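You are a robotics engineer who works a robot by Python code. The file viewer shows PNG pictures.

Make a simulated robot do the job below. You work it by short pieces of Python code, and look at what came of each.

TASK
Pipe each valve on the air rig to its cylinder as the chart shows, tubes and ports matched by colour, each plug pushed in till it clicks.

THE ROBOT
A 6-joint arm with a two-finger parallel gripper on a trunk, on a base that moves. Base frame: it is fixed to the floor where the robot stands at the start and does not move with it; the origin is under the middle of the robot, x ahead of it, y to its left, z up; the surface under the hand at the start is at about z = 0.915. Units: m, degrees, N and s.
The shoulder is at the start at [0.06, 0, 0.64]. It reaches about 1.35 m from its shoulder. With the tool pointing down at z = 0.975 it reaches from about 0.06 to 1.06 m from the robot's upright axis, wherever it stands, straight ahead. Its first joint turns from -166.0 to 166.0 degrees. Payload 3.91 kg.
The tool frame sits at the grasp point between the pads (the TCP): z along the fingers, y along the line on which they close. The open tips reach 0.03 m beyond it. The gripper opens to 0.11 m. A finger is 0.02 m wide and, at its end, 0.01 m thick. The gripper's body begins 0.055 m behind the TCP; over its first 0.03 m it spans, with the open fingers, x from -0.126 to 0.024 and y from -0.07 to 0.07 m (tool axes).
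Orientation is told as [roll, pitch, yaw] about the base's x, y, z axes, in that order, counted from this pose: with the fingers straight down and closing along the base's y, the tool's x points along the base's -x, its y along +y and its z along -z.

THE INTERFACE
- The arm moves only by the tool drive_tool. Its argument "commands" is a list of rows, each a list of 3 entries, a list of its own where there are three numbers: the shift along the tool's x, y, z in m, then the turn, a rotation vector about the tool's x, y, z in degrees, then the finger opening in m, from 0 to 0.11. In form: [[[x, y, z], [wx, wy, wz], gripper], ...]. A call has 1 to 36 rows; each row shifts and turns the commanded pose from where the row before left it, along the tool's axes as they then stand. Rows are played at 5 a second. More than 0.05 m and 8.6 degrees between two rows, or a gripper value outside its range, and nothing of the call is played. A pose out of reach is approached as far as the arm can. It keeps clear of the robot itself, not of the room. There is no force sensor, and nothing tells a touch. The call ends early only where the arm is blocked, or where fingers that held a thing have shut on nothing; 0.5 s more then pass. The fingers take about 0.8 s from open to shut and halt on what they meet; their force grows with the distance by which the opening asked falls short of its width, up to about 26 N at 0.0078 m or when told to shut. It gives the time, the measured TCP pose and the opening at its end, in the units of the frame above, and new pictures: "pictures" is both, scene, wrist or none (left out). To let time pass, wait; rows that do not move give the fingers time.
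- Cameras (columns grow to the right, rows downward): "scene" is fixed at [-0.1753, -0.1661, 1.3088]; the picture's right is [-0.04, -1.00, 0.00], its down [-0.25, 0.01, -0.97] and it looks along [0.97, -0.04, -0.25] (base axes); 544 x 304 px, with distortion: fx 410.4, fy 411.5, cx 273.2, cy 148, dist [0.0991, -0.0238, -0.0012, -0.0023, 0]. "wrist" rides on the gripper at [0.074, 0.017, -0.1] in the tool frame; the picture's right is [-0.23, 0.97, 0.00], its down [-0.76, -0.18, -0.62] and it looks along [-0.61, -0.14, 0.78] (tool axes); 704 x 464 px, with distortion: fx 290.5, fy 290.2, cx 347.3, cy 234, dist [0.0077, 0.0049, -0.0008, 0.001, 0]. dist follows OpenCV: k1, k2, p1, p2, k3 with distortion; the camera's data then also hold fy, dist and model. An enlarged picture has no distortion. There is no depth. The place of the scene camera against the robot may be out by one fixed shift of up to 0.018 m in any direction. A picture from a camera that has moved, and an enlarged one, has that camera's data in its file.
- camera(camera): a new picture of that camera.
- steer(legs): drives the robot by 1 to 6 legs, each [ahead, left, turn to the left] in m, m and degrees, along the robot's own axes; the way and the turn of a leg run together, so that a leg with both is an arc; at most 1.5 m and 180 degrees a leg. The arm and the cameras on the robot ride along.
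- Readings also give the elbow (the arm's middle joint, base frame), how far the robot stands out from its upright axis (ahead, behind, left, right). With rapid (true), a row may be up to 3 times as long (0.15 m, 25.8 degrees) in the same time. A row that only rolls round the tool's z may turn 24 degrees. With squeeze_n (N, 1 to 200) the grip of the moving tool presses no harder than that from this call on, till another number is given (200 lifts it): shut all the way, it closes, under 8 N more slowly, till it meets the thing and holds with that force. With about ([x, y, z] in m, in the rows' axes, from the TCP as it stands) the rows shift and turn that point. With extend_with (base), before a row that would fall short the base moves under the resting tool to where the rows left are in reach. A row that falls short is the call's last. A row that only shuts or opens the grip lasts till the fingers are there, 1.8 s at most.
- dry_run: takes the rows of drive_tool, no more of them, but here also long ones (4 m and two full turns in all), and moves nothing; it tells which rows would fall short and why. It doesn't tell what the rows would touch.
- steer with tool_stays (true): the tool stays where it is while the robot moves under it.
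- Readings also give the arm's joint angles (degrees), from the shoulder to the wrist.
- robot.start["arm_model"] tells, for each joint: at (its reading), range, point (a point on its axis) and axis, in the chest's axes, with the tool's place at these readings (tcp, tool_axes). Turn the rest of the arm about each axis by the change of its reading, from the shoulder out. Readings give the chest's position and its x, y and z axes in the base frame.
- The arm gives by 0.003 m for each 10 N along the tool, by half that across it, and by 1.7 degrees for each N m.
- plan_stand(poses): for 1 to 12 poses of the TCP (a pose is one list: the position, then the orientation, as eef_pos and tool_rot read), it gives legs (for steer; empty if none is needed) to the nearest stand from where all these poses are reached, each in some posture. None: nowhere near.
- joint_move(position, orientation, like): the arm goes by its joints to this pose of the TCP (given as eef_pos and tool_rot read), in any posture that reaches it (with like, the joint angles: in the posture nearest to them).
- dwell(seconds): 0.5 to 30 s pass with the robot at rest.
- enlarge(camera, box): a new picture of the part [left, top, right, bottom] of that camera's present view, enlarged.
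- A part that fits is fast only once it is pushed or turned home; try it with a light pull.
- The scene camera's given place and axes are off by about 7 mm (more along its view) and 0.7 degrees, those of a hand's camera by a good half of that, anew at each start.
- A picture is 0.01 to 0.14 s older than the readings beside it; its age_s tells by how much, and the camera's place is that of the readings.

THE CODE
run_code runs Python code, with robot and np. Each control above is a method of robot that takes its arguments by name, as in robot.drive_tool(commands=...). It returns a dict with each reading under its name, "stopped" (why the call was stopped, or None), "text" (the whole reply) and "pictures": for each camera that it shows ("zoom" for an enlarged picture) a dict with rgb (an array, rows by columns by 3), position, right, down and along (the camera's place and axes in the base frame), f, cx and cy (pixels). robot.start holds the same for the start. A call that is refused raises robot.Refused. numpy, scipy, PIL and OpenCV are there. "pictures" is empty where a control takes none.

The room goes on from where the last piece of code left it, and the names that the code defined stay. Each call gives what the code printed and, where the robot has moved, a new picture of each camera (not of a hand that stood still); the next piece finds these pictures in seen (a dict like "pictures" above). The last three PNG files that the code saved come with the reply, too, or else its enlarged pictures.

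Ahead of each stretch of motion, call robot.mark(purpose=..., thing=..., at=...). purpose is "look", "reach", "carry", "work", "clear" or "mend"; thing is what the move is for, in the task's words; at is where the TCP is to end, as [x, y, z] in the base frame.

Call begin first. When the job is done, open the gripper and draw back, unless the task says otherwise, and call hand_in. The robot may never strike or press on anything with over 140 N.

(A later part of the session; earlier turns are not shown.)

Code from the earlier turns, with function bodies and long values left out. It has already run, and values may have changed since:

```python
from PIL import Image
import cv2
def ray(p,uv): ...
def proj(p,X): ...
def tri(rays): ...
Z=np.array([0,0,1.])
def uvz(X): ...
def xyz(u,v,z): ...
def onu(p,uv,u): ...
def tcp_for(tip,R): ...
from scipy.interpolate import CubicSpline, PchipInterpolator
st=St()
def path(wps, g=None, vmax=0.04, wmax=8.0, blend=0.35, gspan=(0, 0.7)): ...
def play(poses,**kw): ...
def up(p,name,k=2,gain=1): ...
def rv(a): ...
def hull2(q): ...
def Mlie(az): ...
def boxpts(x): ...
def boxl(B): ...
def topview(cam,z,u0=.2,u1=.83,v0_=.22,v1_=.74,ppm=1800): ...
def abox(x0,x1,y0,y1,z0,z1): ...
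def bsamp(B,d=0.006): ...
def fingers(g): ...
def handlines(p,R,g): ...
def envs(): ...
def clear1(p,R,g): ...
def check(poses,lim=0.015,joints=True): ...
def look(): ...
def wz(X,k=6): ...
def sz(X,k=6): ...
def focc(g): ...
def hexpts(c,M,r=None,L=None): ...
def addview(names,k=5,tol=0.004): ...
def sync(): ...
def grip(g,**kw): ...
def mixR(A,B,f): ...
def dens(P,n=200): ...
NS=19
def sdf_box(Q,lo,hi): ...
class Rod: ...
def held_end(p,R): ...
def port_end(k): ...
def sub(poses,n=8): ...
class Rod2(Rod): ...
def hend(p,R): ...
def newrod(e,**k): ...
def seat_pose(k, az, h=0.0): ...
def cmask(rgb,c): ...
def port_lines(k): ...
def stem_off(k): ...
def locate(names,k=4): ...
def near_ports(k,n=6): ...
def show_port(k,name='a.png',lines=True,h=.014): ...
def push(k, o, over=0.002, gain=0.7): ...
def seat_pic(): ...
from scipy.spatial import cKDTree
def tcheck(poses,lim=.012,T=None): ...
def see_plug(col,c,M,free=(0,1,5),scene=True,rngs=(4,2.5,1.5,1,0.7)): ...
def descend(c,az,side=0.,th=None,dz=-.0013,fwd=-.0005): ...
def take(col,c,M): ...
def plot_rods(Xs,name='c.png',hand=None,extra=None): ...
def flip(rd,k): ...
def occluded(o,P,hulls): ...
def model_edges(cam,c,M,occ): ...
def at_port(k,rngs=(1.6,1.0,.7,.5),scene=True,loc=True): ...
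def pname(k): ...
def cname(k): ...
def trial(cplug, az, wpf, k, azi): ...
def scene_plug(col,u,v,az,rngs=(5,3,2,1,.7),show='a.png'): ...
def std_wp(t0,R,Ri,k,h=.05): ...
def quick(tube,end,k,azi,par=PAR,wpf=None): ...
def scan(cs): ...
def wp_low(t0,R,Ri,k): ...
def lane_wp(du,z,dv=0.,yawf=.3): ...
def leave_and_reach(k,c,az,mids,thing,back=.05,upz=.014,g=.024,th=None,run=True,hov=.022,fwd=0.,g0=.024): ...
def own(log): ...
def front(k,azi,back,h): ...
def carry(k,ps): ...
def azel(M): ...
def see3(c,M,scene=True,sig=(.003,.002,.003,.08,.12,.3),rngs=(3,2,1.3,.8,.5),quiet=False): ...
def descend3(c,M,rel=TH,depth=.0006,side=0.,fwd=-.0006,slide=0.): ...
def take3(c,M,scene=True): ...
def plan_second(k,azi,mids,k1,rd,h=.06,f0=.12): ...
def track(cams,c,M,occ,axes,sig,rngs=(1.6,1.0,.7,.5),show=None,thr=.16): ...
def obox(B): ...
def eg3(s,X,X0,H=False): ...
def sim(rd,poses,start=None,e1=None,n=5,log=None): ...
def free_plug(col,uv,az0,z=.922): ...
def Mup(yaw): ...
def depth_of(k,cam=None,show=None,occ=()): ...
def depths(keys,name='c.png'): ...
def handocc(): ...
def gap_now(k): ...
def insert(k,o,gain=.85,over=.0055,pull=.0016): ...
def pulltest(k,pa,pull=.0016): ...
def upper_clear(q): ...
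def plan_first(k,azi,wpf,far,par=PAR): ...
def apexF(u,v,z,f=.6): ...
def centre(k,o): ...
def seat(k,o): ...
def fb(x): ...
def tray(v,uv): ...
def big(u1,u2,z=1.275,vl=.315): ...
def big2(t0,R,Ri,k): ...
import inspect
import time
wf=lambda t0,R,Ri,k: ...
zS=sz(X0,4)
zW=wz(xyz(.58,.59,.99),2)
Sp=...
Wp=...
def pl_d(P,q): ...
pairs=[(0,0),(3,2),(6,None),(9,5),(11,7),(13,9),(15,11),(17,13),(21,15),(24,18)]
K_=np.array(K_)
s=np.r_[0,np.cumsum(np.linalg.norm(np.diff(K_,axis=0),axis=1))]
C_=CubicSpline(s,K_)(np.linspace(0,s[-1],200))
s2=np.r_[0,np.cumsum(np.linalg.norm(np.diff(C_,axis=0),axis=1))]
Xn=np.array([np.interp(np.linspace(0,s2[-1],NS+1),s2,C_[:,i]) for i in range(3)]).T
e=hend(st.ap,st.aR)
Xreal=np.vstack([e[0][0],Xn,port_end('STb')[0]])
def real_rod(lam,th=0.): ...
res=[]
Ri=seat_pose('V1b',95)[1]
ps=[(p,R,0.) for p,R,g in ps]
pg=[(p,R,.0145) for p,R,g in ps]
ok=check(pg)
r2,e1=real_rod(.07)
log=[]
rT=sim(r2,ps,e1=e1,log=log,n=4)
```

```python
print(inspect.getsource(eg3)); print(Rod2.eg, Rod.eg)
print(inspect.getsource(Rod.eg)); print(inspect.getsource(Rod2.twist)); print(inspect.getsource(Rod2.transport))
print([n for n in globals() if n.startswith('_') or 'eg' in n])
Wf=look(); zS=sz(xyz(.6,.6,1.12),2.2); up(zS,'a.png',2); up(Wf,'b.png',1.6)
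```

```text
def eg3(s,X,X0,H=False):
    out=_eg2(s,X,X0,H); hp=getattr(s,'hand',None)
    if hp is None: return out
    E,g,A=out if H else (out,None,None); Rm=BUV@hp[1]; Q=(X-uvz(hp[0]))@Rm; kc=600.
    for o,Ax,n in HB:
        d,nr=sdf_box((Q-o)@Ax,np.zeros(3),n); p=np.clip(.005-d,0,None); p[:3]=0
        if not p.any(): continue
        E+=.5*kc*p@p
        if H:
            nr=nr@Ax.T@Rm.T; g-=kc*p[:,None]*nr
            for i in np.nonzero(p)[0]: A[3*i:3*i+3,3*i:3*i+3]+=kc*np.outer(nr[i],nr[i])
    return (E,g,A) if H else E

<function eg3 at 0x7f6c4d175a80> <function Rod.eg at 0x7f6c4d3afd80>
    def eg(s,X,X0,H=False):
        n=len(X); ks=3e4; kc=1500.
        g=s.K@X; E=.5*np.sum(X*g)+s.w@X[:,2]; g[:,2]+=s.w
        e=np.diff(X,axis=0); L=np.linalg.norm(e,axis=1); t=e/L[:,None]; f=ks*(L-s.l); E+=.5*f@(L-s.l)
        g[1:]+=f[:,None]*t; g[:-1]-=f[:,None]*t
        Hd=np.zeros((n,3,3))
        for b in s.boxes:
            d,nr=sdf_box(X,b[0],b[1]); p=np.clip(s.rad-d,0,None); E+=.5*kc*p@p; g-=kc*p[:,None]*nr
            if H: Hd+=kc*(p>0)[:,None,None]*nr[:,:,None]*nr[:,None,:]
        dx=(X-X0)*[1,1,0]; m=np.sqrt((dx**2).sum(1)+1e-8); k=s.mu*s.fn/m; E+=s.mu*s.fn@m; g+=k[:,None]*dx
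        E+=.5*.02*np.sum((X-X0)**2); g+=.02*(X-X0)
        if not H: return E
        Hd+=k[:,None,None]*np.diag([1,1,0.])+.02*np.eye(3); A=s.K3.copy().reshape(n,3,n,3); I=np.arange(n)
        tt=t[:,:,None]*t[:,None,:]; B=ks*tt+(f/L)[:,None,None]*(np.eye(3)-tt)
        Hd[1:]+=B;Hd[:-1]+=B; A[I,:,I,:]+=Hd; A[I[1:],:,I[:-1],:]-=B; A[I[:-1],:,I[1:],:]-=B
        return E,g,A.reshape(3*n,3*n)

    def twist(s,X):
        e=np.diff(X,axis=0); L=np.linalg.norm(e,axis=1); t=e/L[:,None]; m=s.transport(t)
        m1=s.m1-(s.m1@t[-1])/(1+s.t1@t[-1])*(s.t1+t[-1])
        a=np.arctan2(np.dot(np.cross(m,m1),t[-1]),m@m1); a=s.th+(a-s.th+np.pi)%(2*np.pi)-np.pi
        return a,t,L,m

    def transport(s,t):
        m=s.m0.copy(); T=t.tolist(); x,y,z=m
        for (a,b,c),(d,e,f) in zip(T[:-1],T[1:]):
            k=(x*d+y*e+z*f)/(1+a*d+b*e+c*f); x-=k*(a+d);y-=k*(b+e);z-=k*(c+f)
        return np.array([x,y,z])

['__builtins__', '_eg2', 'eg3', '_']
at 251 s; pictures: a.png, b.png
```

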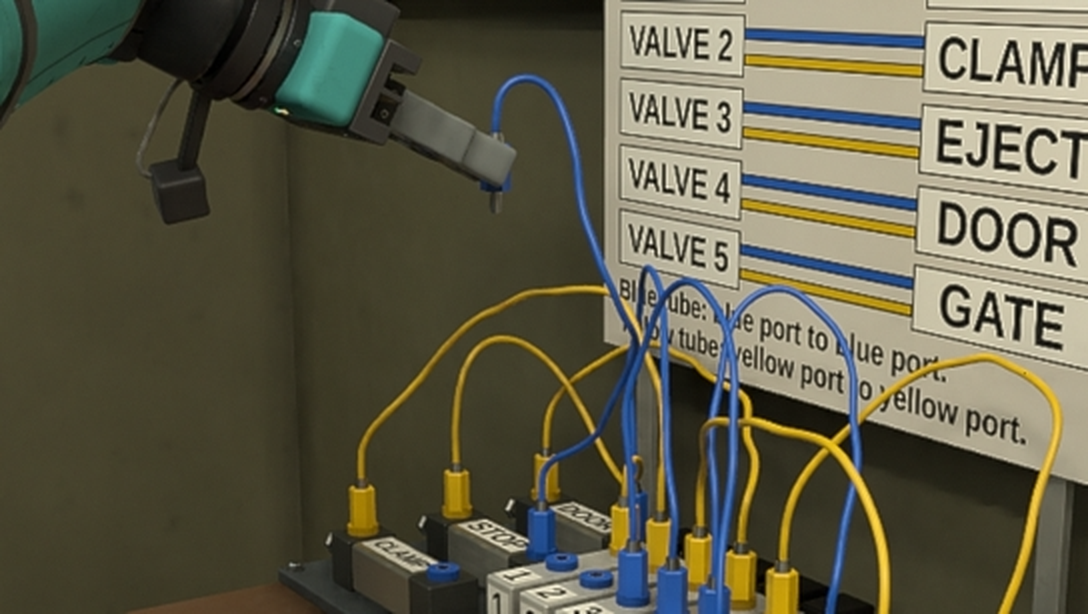

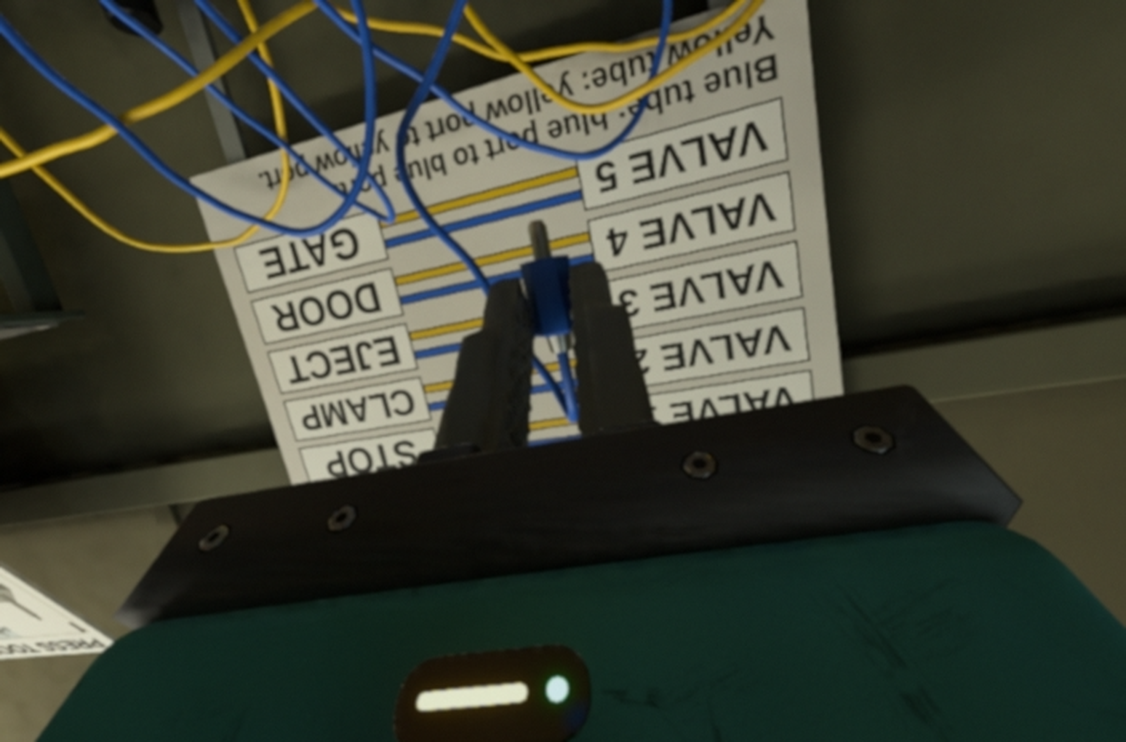

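```python
class Rod3(Rod2):
    kf=15.
    def eg(s,X,X0,H=False):
        out=eg3(s,X,X0,H); E,g,A=out if H else (out,None,None); n=len(X)
        if getattr(s,'_X0',None) is not X0:
            D=np.zeros((n-2,n)); I=np.arange(n-2); D[I,I]=1/s.l[:-1]; D[I,I+1]=-1/s.l[:-1]-1/s.l[1:]; D[I,I+2]=1/s.l[1:]
            t=np.diff(X0,axis=0)/s.l[:,None]; tb=t[1:]+t[:-1]; tb/=np.linalg.norm(tb,axis=1)[:,None]; P=np.eye(3)-tb[:,:,None]*tb[:,None,:]
            s._G=np.einsum('ij,iab->iajb',D,P).reshape(3*(n-2),3*n); s._X0=X0
        r=(s._G@(X-X0).ravel()).reshape(-1,3); m=np.sqrt((r*r).sum(1)+1e-6); Mf=s.lam**3*s.kf; E+=Mf*m.sum()
        if not H: return E
        w=np.repeat(Mf/m,3); g=g+(s._G.T@(w*r.ravel())).reshape(n,3); A=A+(s._G.T*w)@s._G
        return E,g,A
def rod3(X,lam,kf,k='STb',pose=None,th=0.):
    r=Rod3(X.copy(),lam=lam,mp=.35,mu=.3); r.kf=kf; e=hend(*(pose or (st.cp,st.cR))); r.X[:2]=e[0]; r.m0=e[1]
    t=np.diff(r.X,axis=0); t/=np.linalg.norm(t,axis=1)[:,None]; r.th=th; r.t1=t[-1]; r.m1=rv(t[-1]*th)@r.transport(t)
    m=r.m1*[1,1,0]; return r,(port_end(k),m/np.linalg.norm(m))
ps_up=ps; hov=(tcp_for(*seat_pose('V1b',95,.018)),Ri)
out_=[]; t=time.time(); ims=[]
for lam,kf in ((.08,15),(.08,30),(.1,25),(.07,25)):
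    r,e1=rod3(Xreal,lam,kf,pose=hov)
    rT=sim(r,ps_up,start=hov+(0,),e1=e1,n=4); out_.append((lam,kf,rT,e1)); print(lam,kf,np.degrees(rT.th).round(),time.time()-t)
im=zS['rgb'].copy(); im=cv2.resize(im,None,fx=2,fy=2)
for (lam,kf,rT,e1),col in zip(out_,((255,0,0),(0,255,0),(255,0,255),(0,255,255))):
    cv2.polylines(im,[(proj(zS,np.array([xyz(*x) for x in rT.X]))*2).round().astype(np.int32)],False,col,1,cv2.LINE_AA)
Image.fromarray(im).save('a.png')
im=cv2.resize(Wf['rgb'].copy(),None,fx=1.5,fy=1.5)
for (lam,kf,rT,e1),col in zip(out_,((255,0,0),(0,255,0),(255,0,255),(0,255,255))):
    cv2.polylines(im,[(proj(Wf,np.array([xyz(*x) for x in rT.X[:17]]))*1.5).round().astype(np.int32)],False,col,1,cv2.LINE_AA)
Image.fromarray(im).save('b.png')
```

```text
0.08 15 94.0 1.1775500774383545
0.08 30 60.0 2.4344875812530518
0.1 25 54.0 3.5718986988067627
0.07 25 67.0 4.641462087631226
at 251 s; pictures: a.png, b.png
```

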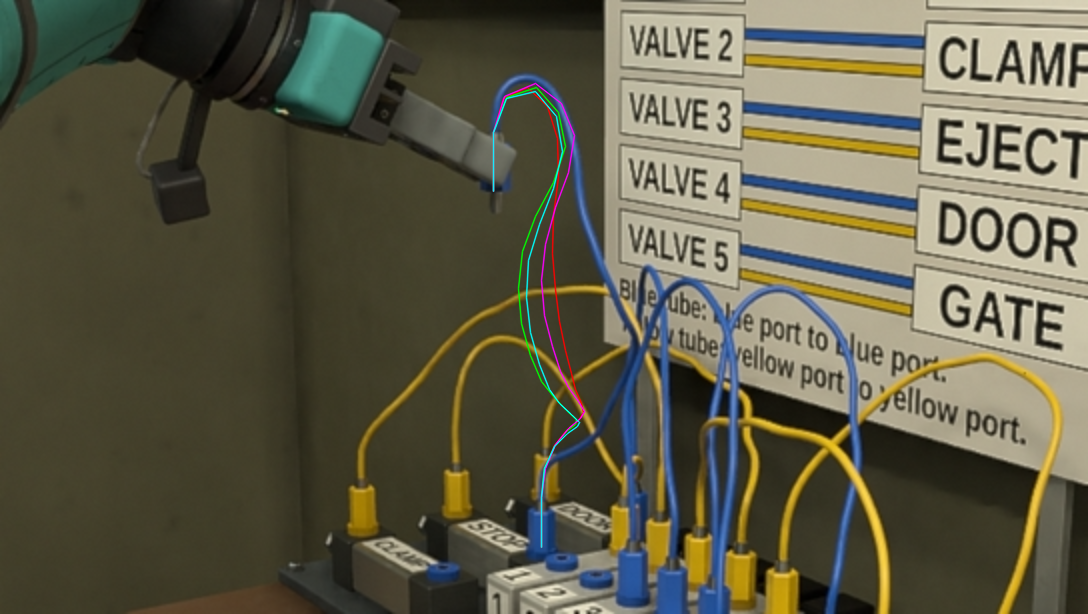

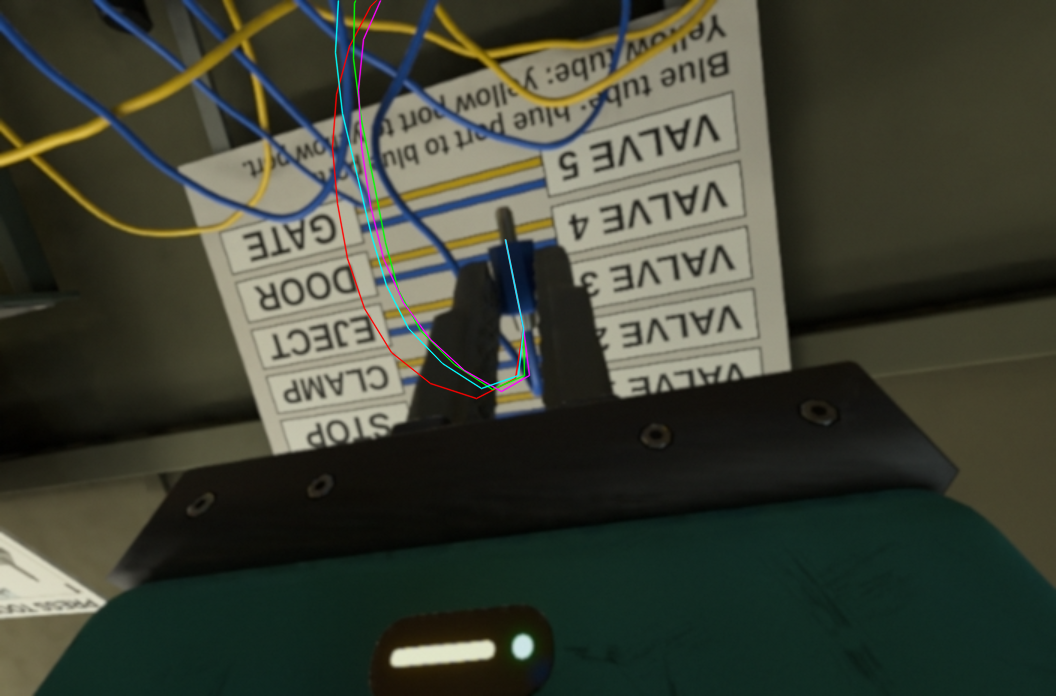

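```python
sync(); mods=[]
for lam,kf in ((.075,4),(.09,6)):
    r,e1=rod3(Xreal,lam,kf,pose=hov); rT=sim(r,ps_up,start=hov+(0,),e1=e1,n=4); mods.append((lam,kf,rT,e1)); print(np.degrees(rT.th))
im=cv2.resize(zS['rgb'].copy(),None,fx=2,fy=2)
for (lam,kf,rT,e1),col in zip(mods,((255,0,0),(0,255,0))):
    cv2.polylines(im,[(proj(zS,np.array([xyz(*x) for x in rT.X]))*2).round().astype(np.int32)],False,col,1,cv2.LINE_AA)
Image.fromarray(im).save('a.png')
cands=dict(straight=[(.585,.59,1.06)],right=[(.68,.52,1.19),(.66,.51,1.07),(.59,.57,1.025)],right2=[(.66,.555,1.19),(.63,.56,1.08),(.59,.59,1.03)],front=[(.62,.48,1.15),(.61,.50,1.06),(.587,.575,1.025)])
fin_={}
for nm,w in cands.items():
    ps=path([(xyz(*a),Ri) for a in w]+[seat_pose('V1b',95,.018)]); pg=[(p,R,.0145) for p,R,g in ps]; print(nm); check(pg); tcheck(pg)
    for j,(lam,kf,rT,e1) in enumerate(mods):
        r_=sim(rT,ps,e1=e1,n=4); fin_[nm,j]=r_.X; print('   ',lam,'top',r_.X[r_.X[:,2].argmax()].round(3),'mid',r_.X[10].round(3))
plot_rods([fin_[nm,0] for nm in cands],'b.png'); plot_rods([fin_[nm,1] for nm in cands],'c.png')
```

```text
45.6253071783236
28.929204706989967
straight
rows 6 near: {}
 q min [ -0.   5.  81. -67.  58.  74.] max [  3.   7.  99. -58.  70.  92.] step [1. 1. 4. 2. 3. 4.]
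tubes: {}
    0.075 top [0.535 0.621 1.071] mid [0.497 0.676 1.018]
    0.09 top [0.527 0.639 1.103] mid [0.515 0.687 1.08 ]
right
rows 11 near: {}
 q min [ -7.   5.  77. -67.  58.  74.] max [  3.  10.  99. -58.  74.  92.] step [3. 2. 5. 1. 3. 3.]
tubes: {}
    0.075 top [0.533 0.612 1.073] mid [0.496 0.671 1.028]
    0.09 top [0.527 0.649 1.116] mid [0.524 0.682 1.1  ]
right2
rows 9 near: {}
 q min [ -3.   5.  78. -67.  58.  74.] max [  3.  10.  99. -58.  72.  92.] step [2. 2. 5. 1. 3. 3.]
tubes: {}
    0.075 top [0.536 0.617 1.075] mid [0.495 0.671 1.026]
    0.09 top [0.53  0.638 1.107] mid [0.514 0.684 1.084]
front
rows 9 near: {}
 q min [ -7.   4.  81. -67.  58.  74.] max [  3.   7.  99. -58.  72.  92.] step [3. 1. 3. 1. 3. 4.]
tubes: {}
    0.075 top [0.532 0.612 1.071] mid [0.495 0.669 1.023]
    0.09 top [0.523 0.653 1.109] mid [0.524 0.687 1.095]
at 251 s; pictures: a.png, b.png, c.png
```

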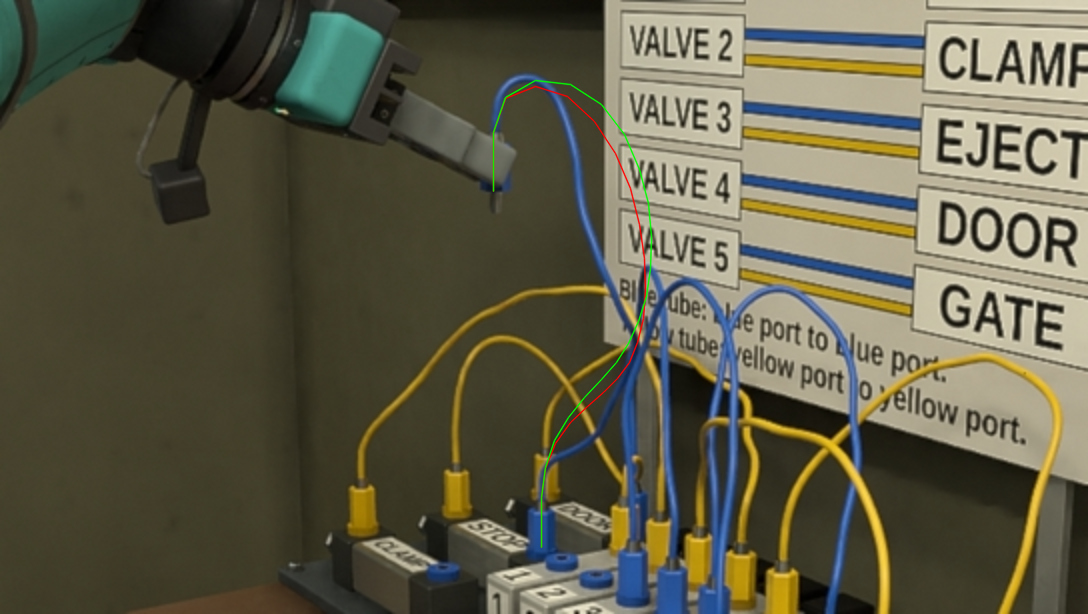

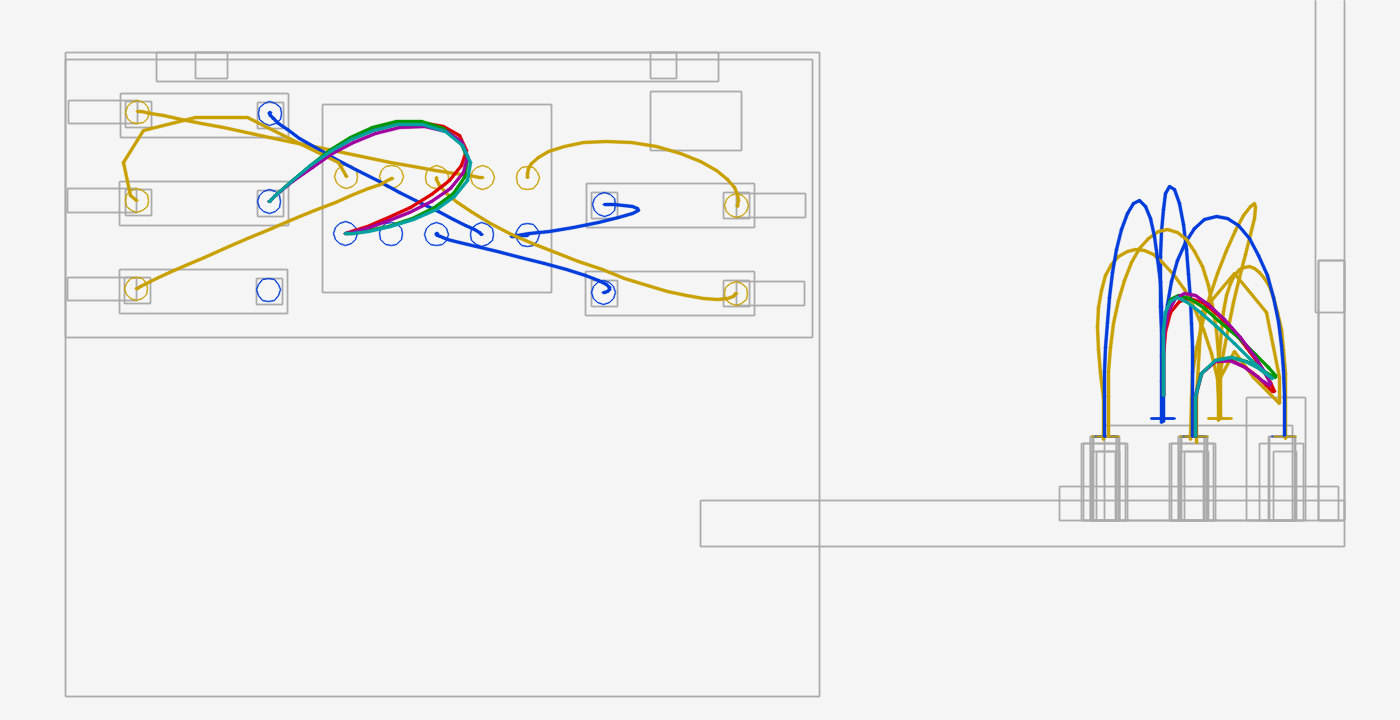

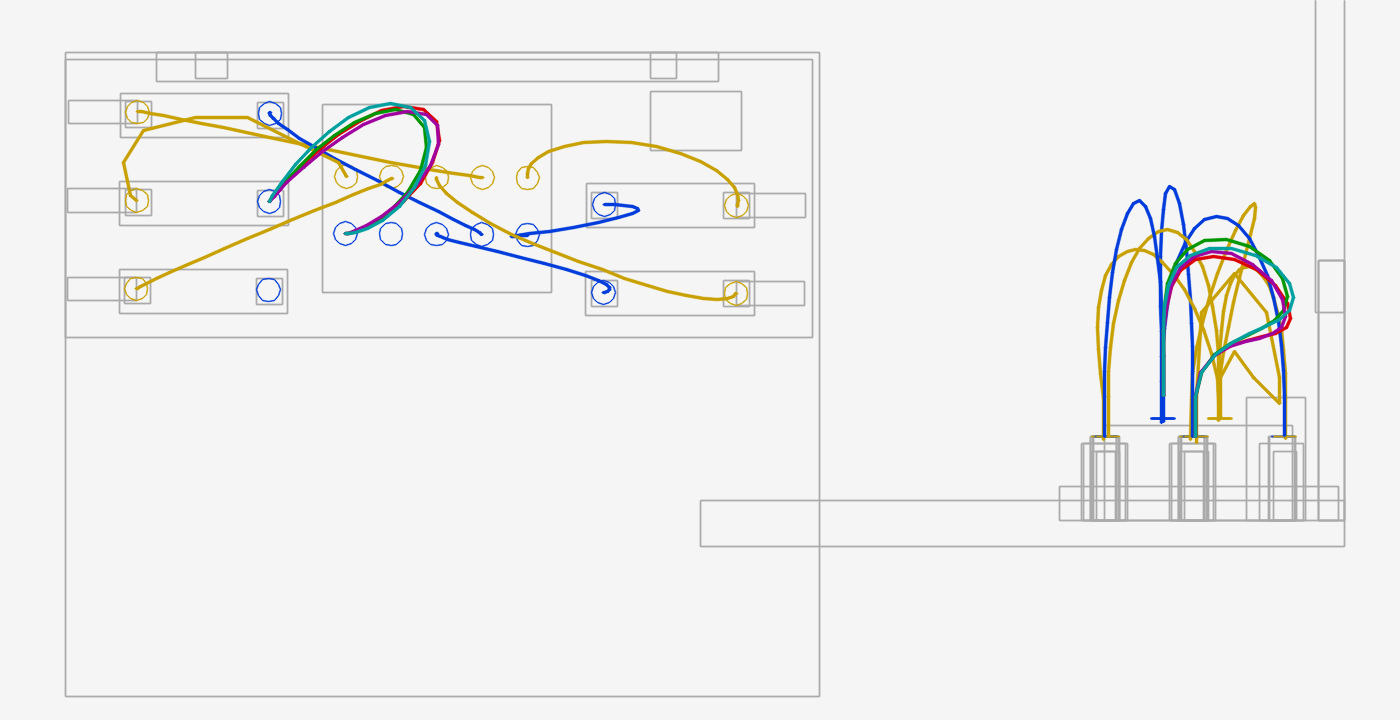

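```python
sync(); Ri=seat_pose('V1b',95)[1]
ps=path([(xyz(.625,.55,1.16),Ri),(xyz(.605,.57,1.06),Ri),(xyz(.586,.597,1.025),Ri),seat_pose('V1b',95,.018)],vmax=.03); ps=[(p,R,0.) for p,R,g in ps]; pg=[(p,R,.0145) for p,R,g in ps]
ok=check(pg); tcheck(pg)
if ok: o=carry('V1b',ps)
```

```text
rows 9 near: {}
 q min [ -2.   5.  81. -67.  58.  74.] max [  3.   7.  99. -58.  70.  92.] step [1. 1. 3. 1. 2. 2.]
tubes: {}
t 253.7 tip [0.5844 0.602  1.0083] err mm [ 0.1  0.3 -0.5] rot err [0.07 0.26 0.14] gap 0.0146 q [3.1, 6.9, 0.0, 98.7, -66.8, 57.8, 91.9]
located by ['V2b'] shift [-0.4  -0.29 -0.66] [ 0.02  0.01 -0.01] max res 0.2
in-hand change mm [-0.06  0.85 -0.18] deg [-1.3 -0.2 -0.3] [131, 76] 0.95
stem tip off [-0.57  1.92  5.53] axis [ 0.001  0.019 -1.   ]
at 254 s; pictures: scene, wrist, b.png, a.png
```

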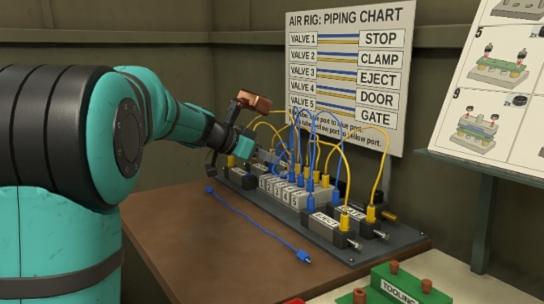

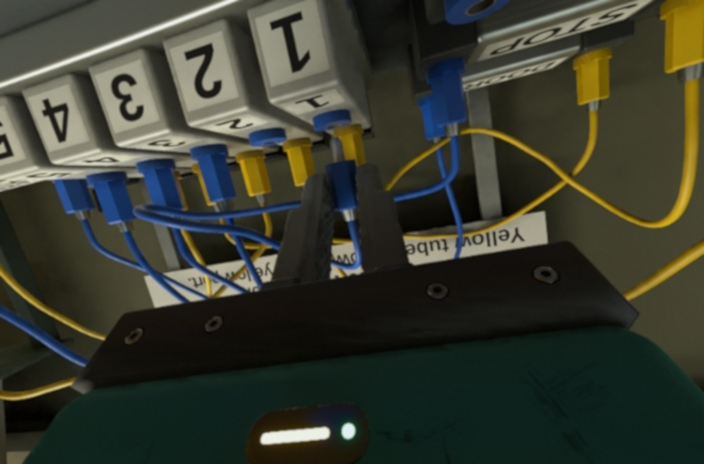

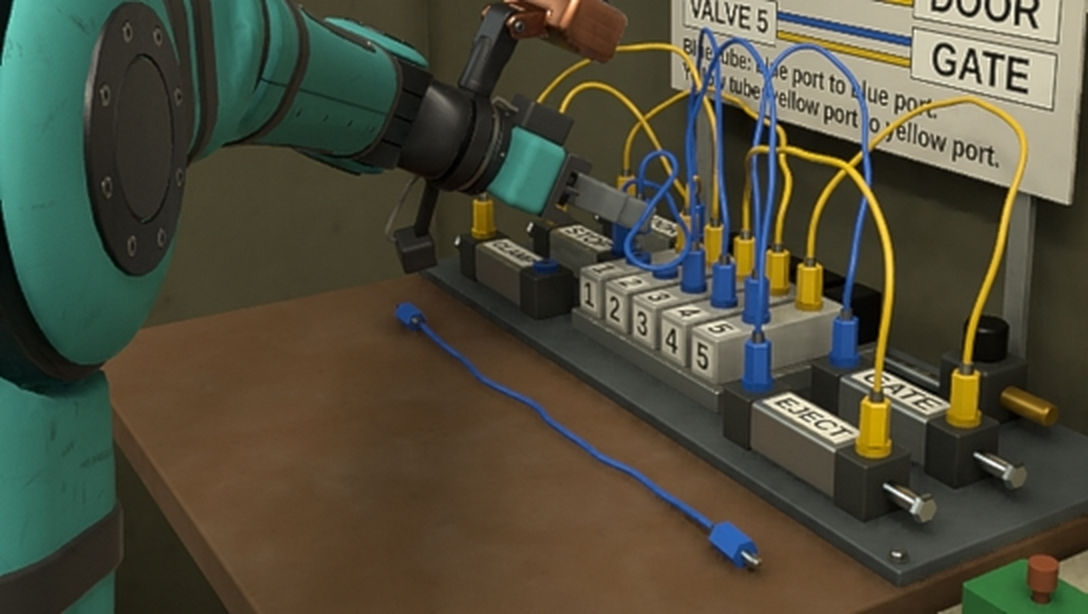

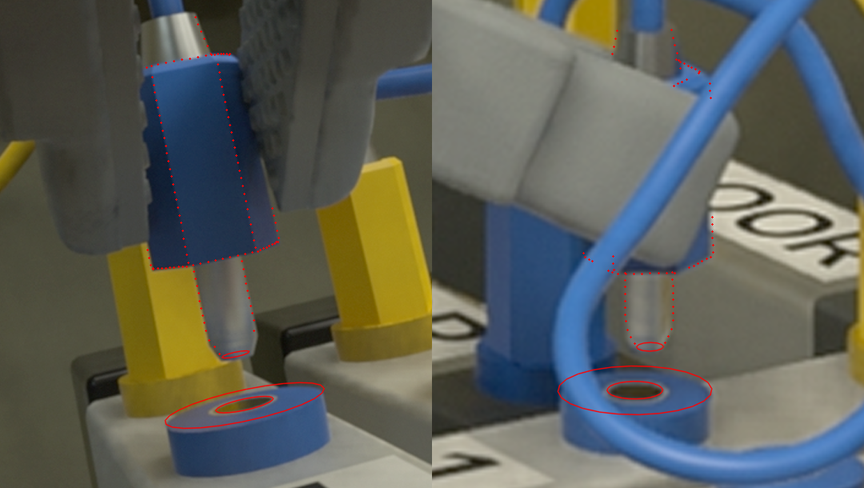

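```python
Wf=look(); X0=xyz(.56,.59,1.01); zS=sz(X0,5); zW=wz(xyz(.555,.6,1.01),1.8)
up(zS,'a.png',2); up(zW,'b.png',1.6)
```

```text
at 254 s; pictures: a.png, b.png
```

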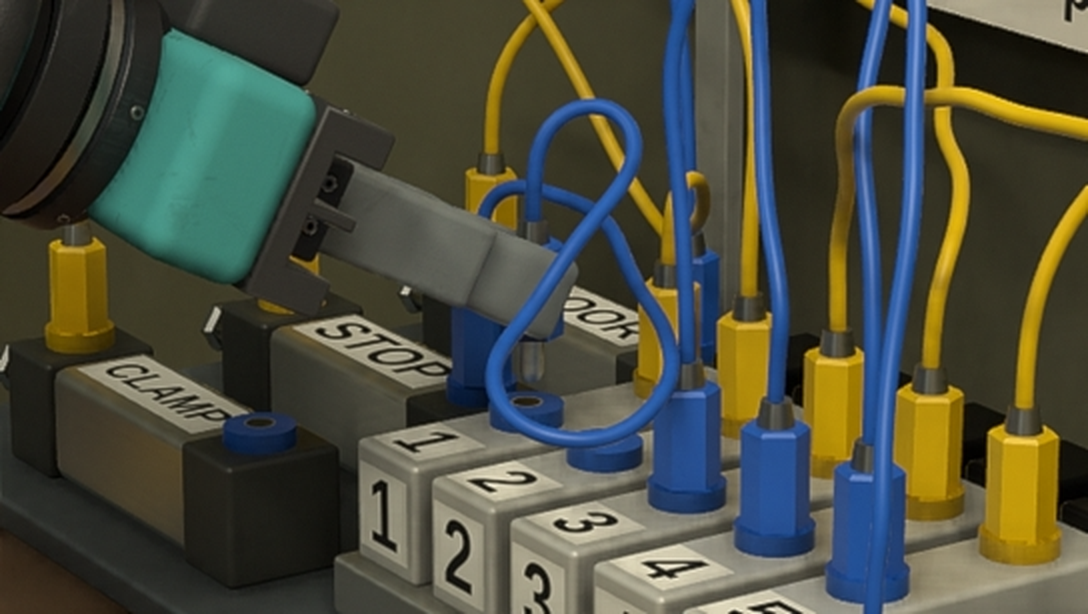

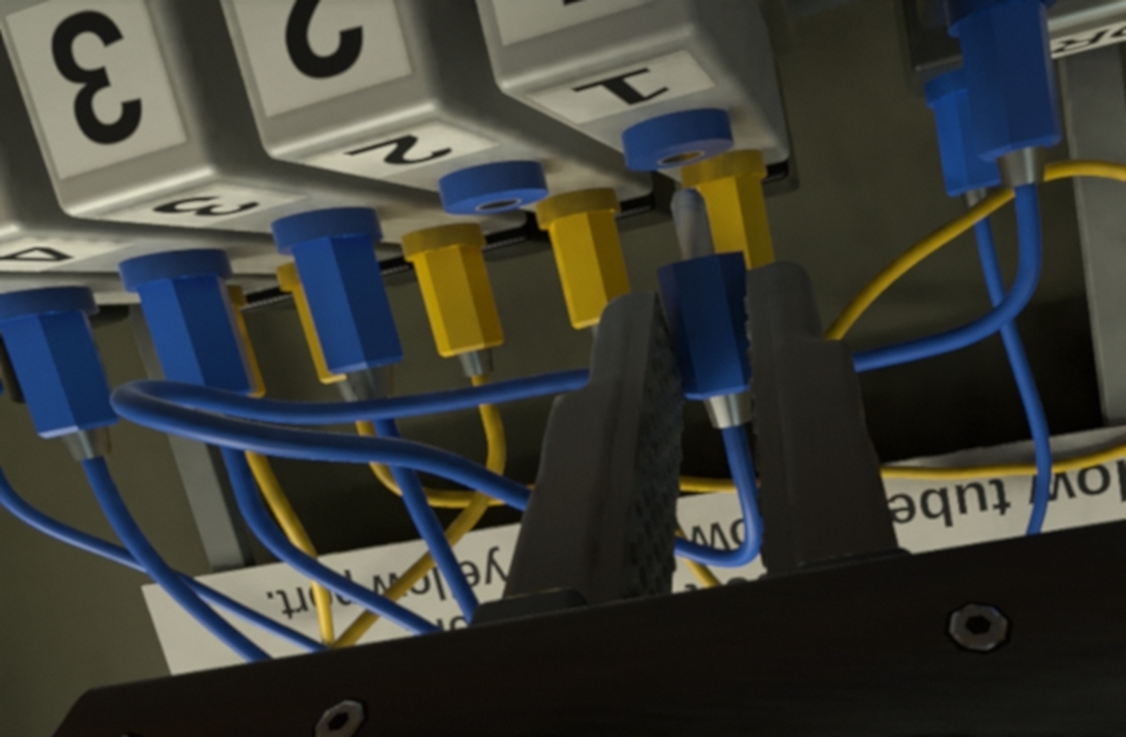

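```python
prs=[((534,222),(733,428)),((590,106),(720,557)),None,((545,290),(440,457)),((494,380),(240,432)),((560,438),(122,398)),((640,420),(200,397)),((668,365),(380,409)),((615,225),(640,368)),((520,188),(960,335)),((478,275),(1027,187))]
K_=[]
for pr in prs:
    if pr is None: K_.append(uvz(onu(zS,np.array((630,165))/2,.556))); continue
    X,e=tri([ray(zS,np.array(pr[0])/2),ray(zW,np.array(pr[1])/1.6)]); K_.append(uvz(X)); print(uvz(X),np.round(e[0]*1000,1))
def poly2rod(K_):
    K_=np.array(K_); e=hend(st.ap,st.aR); K_[0]=e[0][1]; K_[-1]=port_end('STb')[1]
    s=np.r_[0,np.cumsum(np.linalg.norm(np.diff(K_,axis=0),axis=1))]; C_=CubicSpline(s,K_,bc_type=((1,[0,0,1]),(1,[0,0,-1])))(np.linspace(0,s[-1],200)); s2=np.r_[0,np.cumsum(np.linalg.norm(np.diff(C_,axis=0),axis=1))]; print('len',s2[-1])
    return np.vstack([e[0][0],np.array([np.interp(np.linspace(0,s2[-1],NS+1),s2,C_[:,i]) for i in range(3)]).T,port_end('STb')[0]])
X3=poly2rod(K_); plot_rods([X3],hand=(st.ap,st.aR)); ps_dn=ps
z2=sz(xyz(.6,.6,1.12),2.2)
S2=np.array([(497,135),(500,100),(525,78),(555,95),(575,150),(585,220),(612,290),(636,345),(625,390),(598,437),(560,453),(543,480),(542,505)])/2
t=time.time(); fits=[]
for lam,kf in ((.09,10),(.09,20),(.115,10),(.115,20)):
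    for th in (-240,-160,-80,0,120):
        r,e1=rod3(Xreal,lam,kf,pose=hov,th=np.radians(th)); rT=sim(r,ps_up,start=hov+(0,),e1=e1,n=3)
        d2=pl_d(proj(z2,np.array([xyz(*x) for x in rT.X])),S2).mean()*1.05
        rB=sim(rT,ps_dn,start=ps_up[-1],e1=e1,n=3); d3=np.linalg.norm(rB.X-X3,axis=1).mean()*1000
        fits.append((d2+d3,lam,kf,th,rB,e1)); print(lam,kf,th,round(d2),round(d3),np.degrees(rB.th).round())
print(time.time()-t)
```

```text
[0.5837 0.6024 1.0261] 1.3
[0.5739 0.6129 1.0549] 0.2
[0.54   0.577  1.0212] 1.2
[0.5252 0.5528 1.0087] 0.1
[0.5035 0.5567 1.0002] 0.4
[0.4989 0.5757 1.002 ] 0.1
[0.5172 0.5964 1.0088] 2.2
[0.5667 0.6164 1.0196] 6.1
[0.6283 0.6278 1.0199] 0.5
[0.6438 0.6245 0.9939] 1.3
len 0.35842508763581765
0.09 10 -240 30 36 -29.0
0.09 10 -160 26 24 -13.0
0.09 10 -80 14 29 -23.0
0.09 10 0 6 45 -5.0
0.09 10 120 9 65 45.0
0.09 20 -240 21 35 -38.0
0.09 20 -160 17 23 -14.0
0.09 20 -80 15 19 17.0
0.09 20 0 12 25 53.0
0.09 20 120 9 37 111.0
0.115 10 -240 33 64 -160.0
0.115 10 -160 21 29 -29.0
0.115 10 -80 13 38 -35.0
0.115 10 0 8 57 -24.0
0.115 10 120 12 76 30.0
0.115 20 -240 22 38 -31.0
0.115 20 -160 18 33 19.0
0.115 20 -80 13 24 30.0
0.115 20 0 9 30 59.0
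0.115 20 120 8 40 125.0
41.07095456123352
at 254 s; pictures: c.png
```

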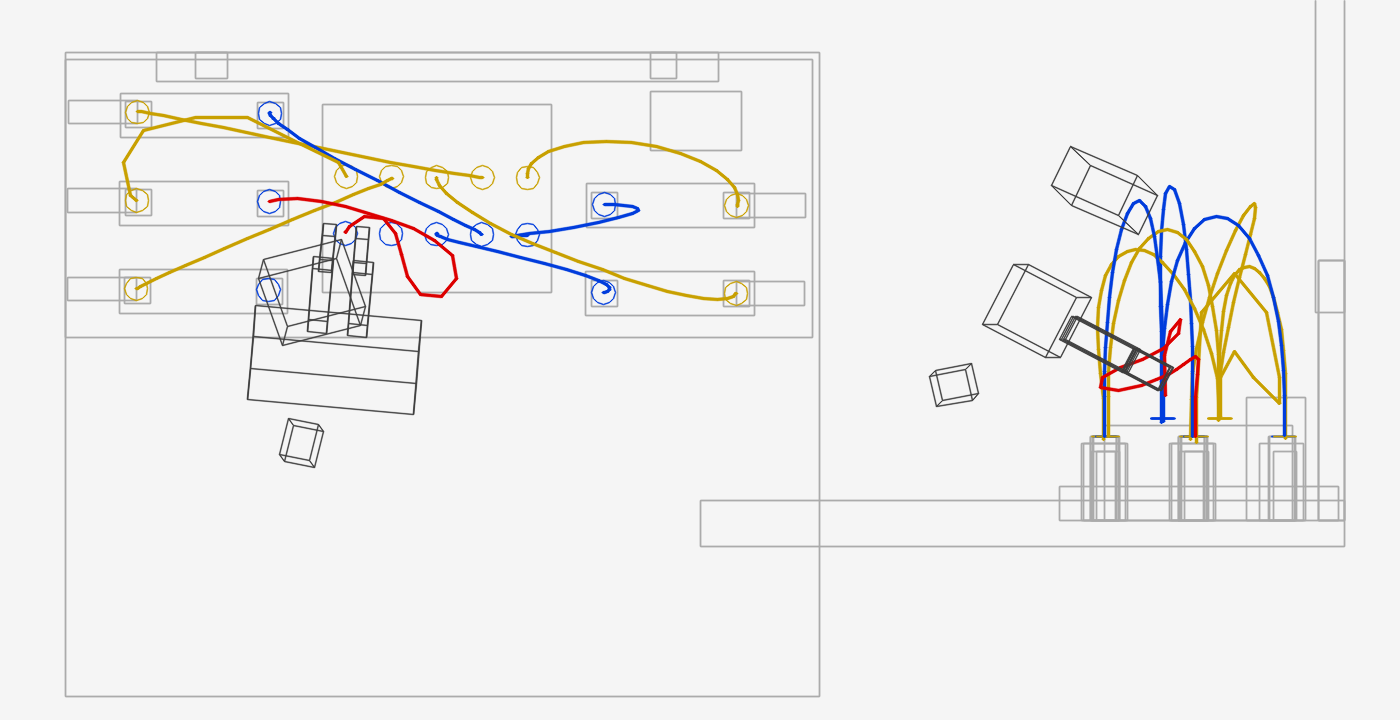

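```python
sync(); Ri=seat_pose('V1b',95)[1]
mods=[rod3(X3,lam,kf,th=np.radians(th)) for lam,kf,th in ((.09,20,17),(.115,20,50),(.1,13,-20))]
def block(X,k,azi=92):
    tip,R=seat_pose(k,azi,0); F=np.vstack([bsamp(B,.005) for B in fingers(.0145)]); Q=np.vstack([uvz(tcp_for(tip+Z*h,R)+F@R.T) for h in (0,.02)])
    return round(cKDTree(Q).query(dens(X[2:-1],150))[0].min()*1000)
cands=dict(f34=[(.60,.52,1.05),(.64,.34,1.02),(.61,.50,1.02)],f40=[(.60,.52,1.05),(.63,.40,1.02),(.61,.50,1.02)],
 r42=[(.61,.53,1.04),(.73,.42,1.02),(.66,.51,1.02)],r36=[(.61,.53,1.04),(.73,.35,1.02),(.66,.51,1.02)],r48=[(.61,.53,1.03),(.74,.48,1.02),(.66,.53,1.02)],
 hi=[(.60,.55,1.10),(.68,.50,1.22),(.68,.50,1.05),(.62,.54,1.025)],fl=[(.59,.52,1.03),(.60,.34,.99),(.59,.50,1.0)])
fin_={}
for nm,w in cands.items():
    ps=path([(xyz(*a),Ri) for a in w]+[(xyz(.588,.58,1.018),Ri),seat_pose('V1b',95,.018)]); print(nm,len(ps))
    for j,(r,e1) in enumerate(mods):
        r_=sim(r,ps+[(tcp_for(*seat_pose('V1b',95,0)),Ri,0)],e1=e1,n=3); fin_[nm,j]=r_.X; print('   top',r_.X[r_.X[:,2].argmax()].round(3),'mid',r_.X[10].round(3),block(r_.X,'V2b'),block(r_.X,'CLb'))
for j in range(3): plot_rods([fin_[nm,j] for nm in cands],'abc'[j]+'.png')
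```

```text
f34 15
   top [0.529 0.635 1.06 ] mid [0.516 0.702 1.054] 15 64
   top [0.519 0.681 1.087] mid [0.527 0.698 1.085] 16 63
   top [0.519 0.665 1.098] mid [0.526 0.682 1.094] 16 62
f40 12
   top [0.54  0.627 1.051] mid [0.511 0.702 1.037] 16 64
   top [0.508 0.685 1.062] mid [0.518 0.702 1.061] 16 63
   top [0.506 0.648 1.076] mid [0.513 0.684 1.07 ] 16 63
r42 14
   top [0.536 0.618 1.051] mid [0.504 0.692 1.036] 16 64
   top [0.526 0.628 1.062] mid [0.512 0.694 1.06 ] 17 63
   top [0.513 0.621 1.076] mid [0.507 0.674 1.066] 16 62
r36 16
   top [0.541 0.617 1.06 ] mid [0.509 0.694 1.052] 16 63
   top [0.514 0.674 1.085] mid [0.521 0.692 1.081] 17 62
   top [0.518 0.637 1.097] mid [0.519 0.673 1.09 ] 17 62
r48 12
   top [0.551 0.609 1.048] mid [0.502 0.688 1.028] 15 64
   top [0.538 0.616 1.057] mid [0.509 0.693 1.049] 16 64
   top [0.524 0.608 1.068] mid [0.503 0.671 1.053] 16 63
hi 16
   top [0.524 0.641 1.077] mid [0.518 0.694 1.07 ] 17 62
   top [0.524 0.672 1.098] mid [0.529 0.69  1.093] 18 62
   top [0.525 0.656 1.109] mid [0.529 0.674 1.104] 17 61
fl 15
   top [0.531 0.639 1.061] mid [0.521 0.706 1.059] 15 64
   top [0.525 0.685 1.089] mid [0.535 0.701 1.089] 16 63
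   top [0.523 0.668 1.1  ] mid [0.531 0.685 1.097] 16 62
at 254 s; pictures: a.png, b.png, c.png
```

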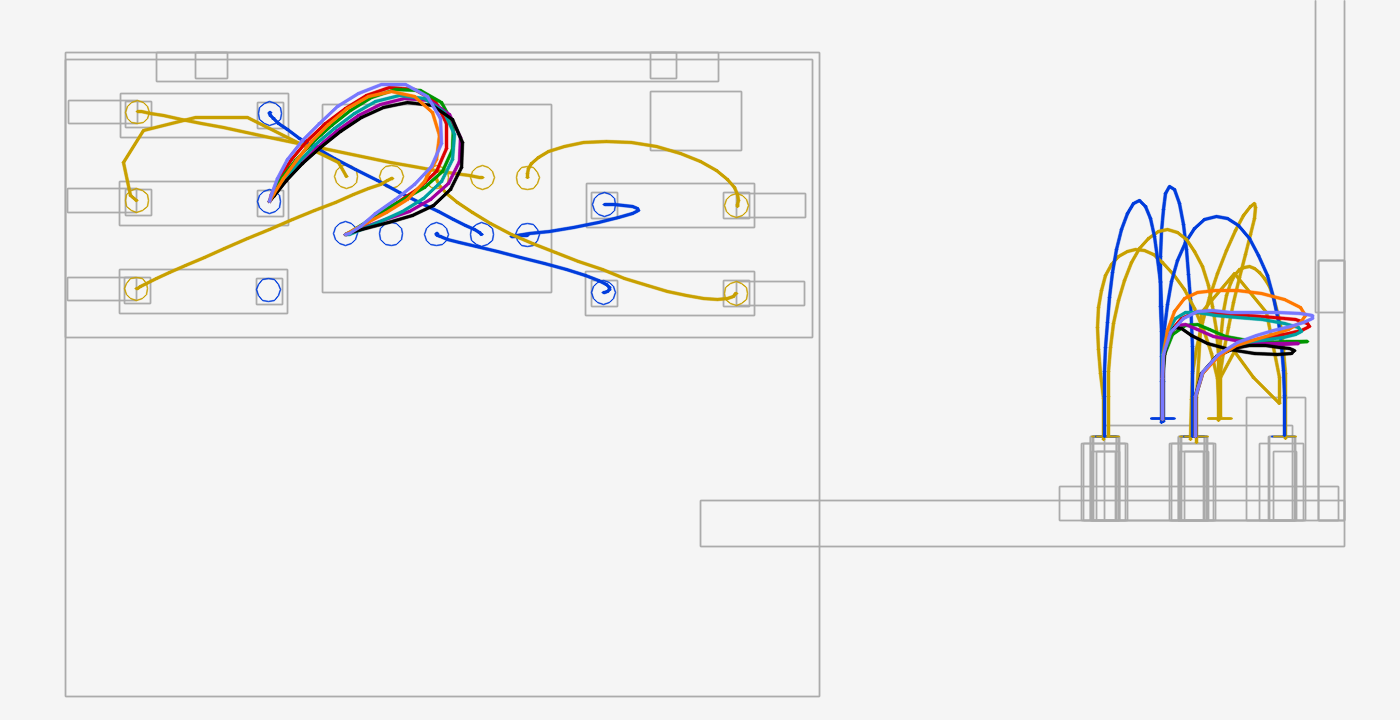

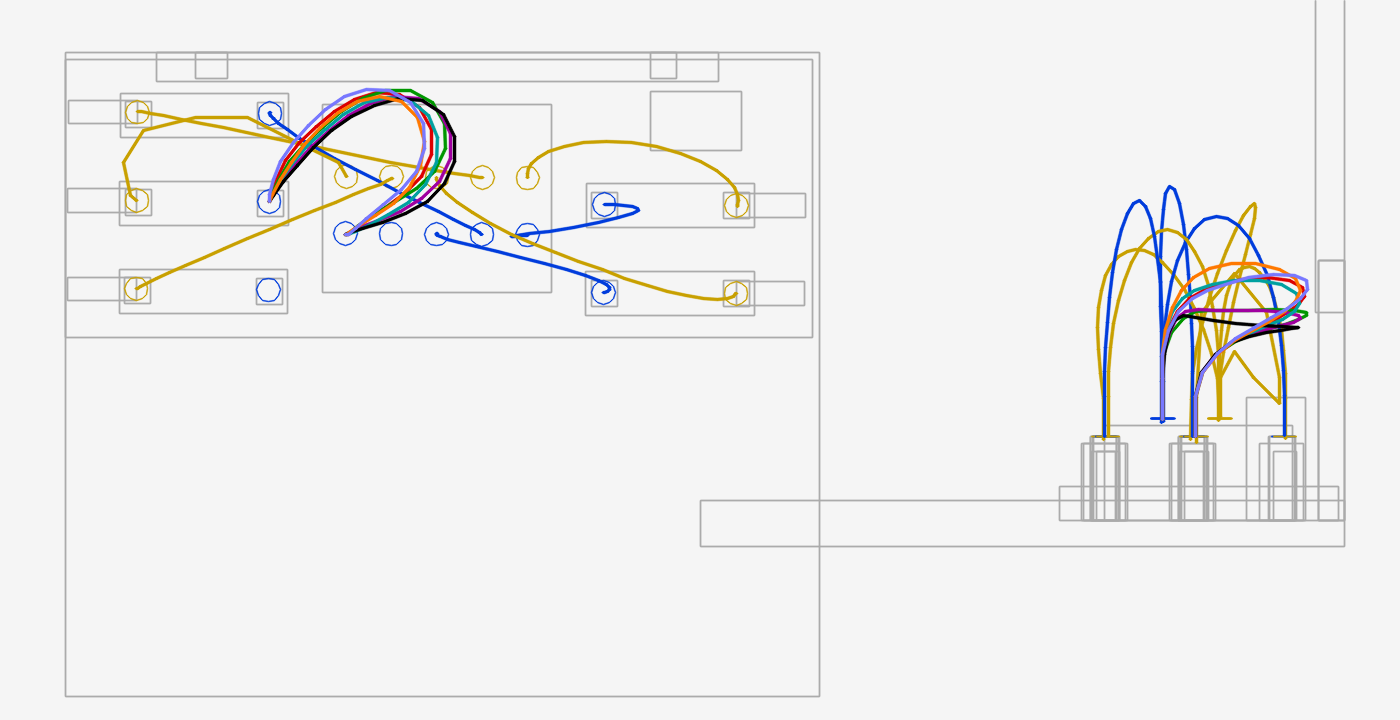

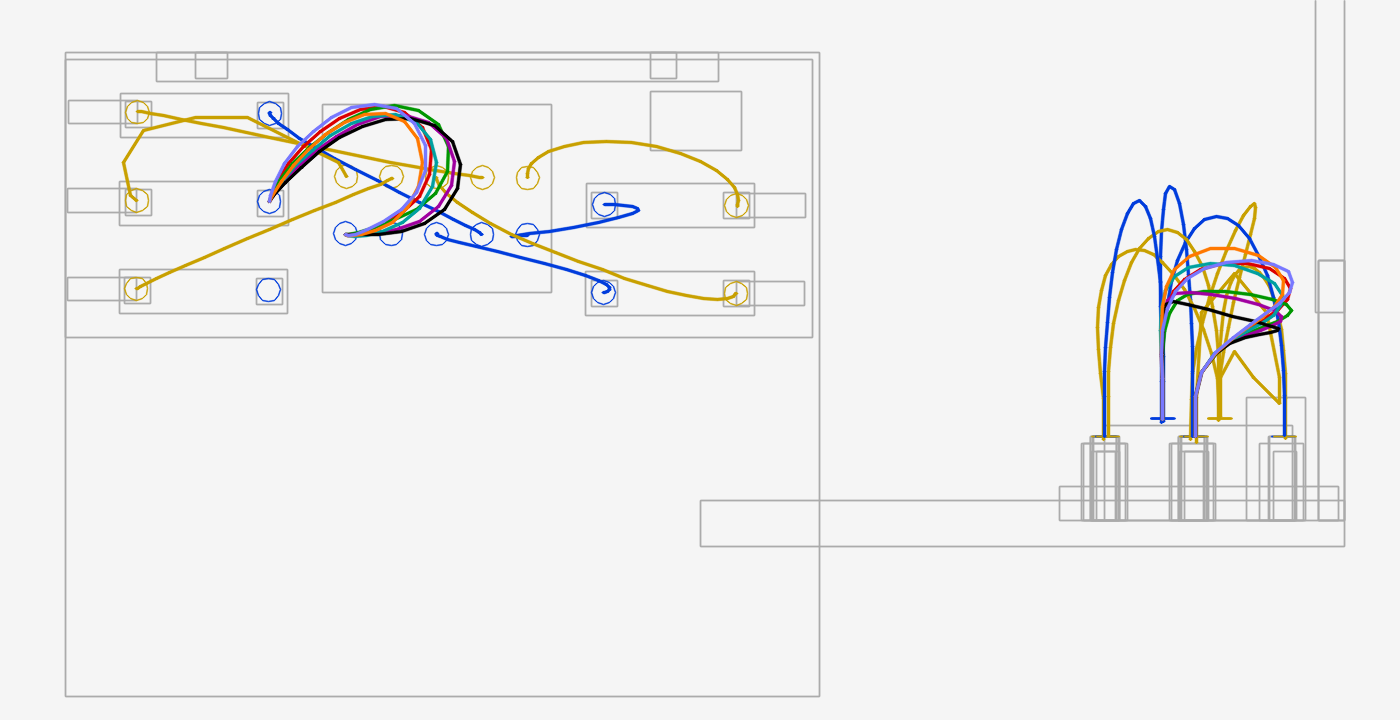

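```python
ok=seat('V1b',o); print(ok)
Wf=look(); X0=xyz(.56,.59,1.01); zS=sz(X0,5); zW=wz(xyz(.555,.6,1.0),1.8)
up(zS,'c.png',2); up(zW,'b.png',1.6)
```

```text
t 254.9 tip [0.5838 0.6004 0.9985] err mm [-0.9 -0.7 -0.3] rot err [ 0.17 -0.25  0.12] gap 0.0146 q [2.9, 7.1, 0.0, 99.6, -67.8, 57.5, 93.4]
stem tip off [-0.97  0.9  -3.21] axis [ 0.001  0.025 -1.   ]
t 255.7 tip [0.5842 0.6013 0.9903] err mm [-0.4  0.2  4.5] rot err [-0.13 -1.05  0.11] gap 0.0146 q [2.7, 7.3, 0.0, 100.6, -69.3, 57.2, 95.2]
stem tip off [  0.6    1.19 -11.84] axis [ 0.001  0.038 -0.999]
scene gap 0.69 [71] 0.72
t 256.6 tip [0.5843 0.6016 0.9903] err mm [-0.4  0.5 -2.6] rot err [ 0.1  -0.15 -0.02] gap 0.0146 q [2.9, 7.3, 0.0, 100.2, -68.0, 57.3, 94.1]
stem tip off [ -0.04   1.36 -12.35] axis [-0.     0.022 -1.   ]
scene gap 0.78 [67] 0.79
True
at 257 s; pictures: scene, wrist, a.png, c.png, b.png
```

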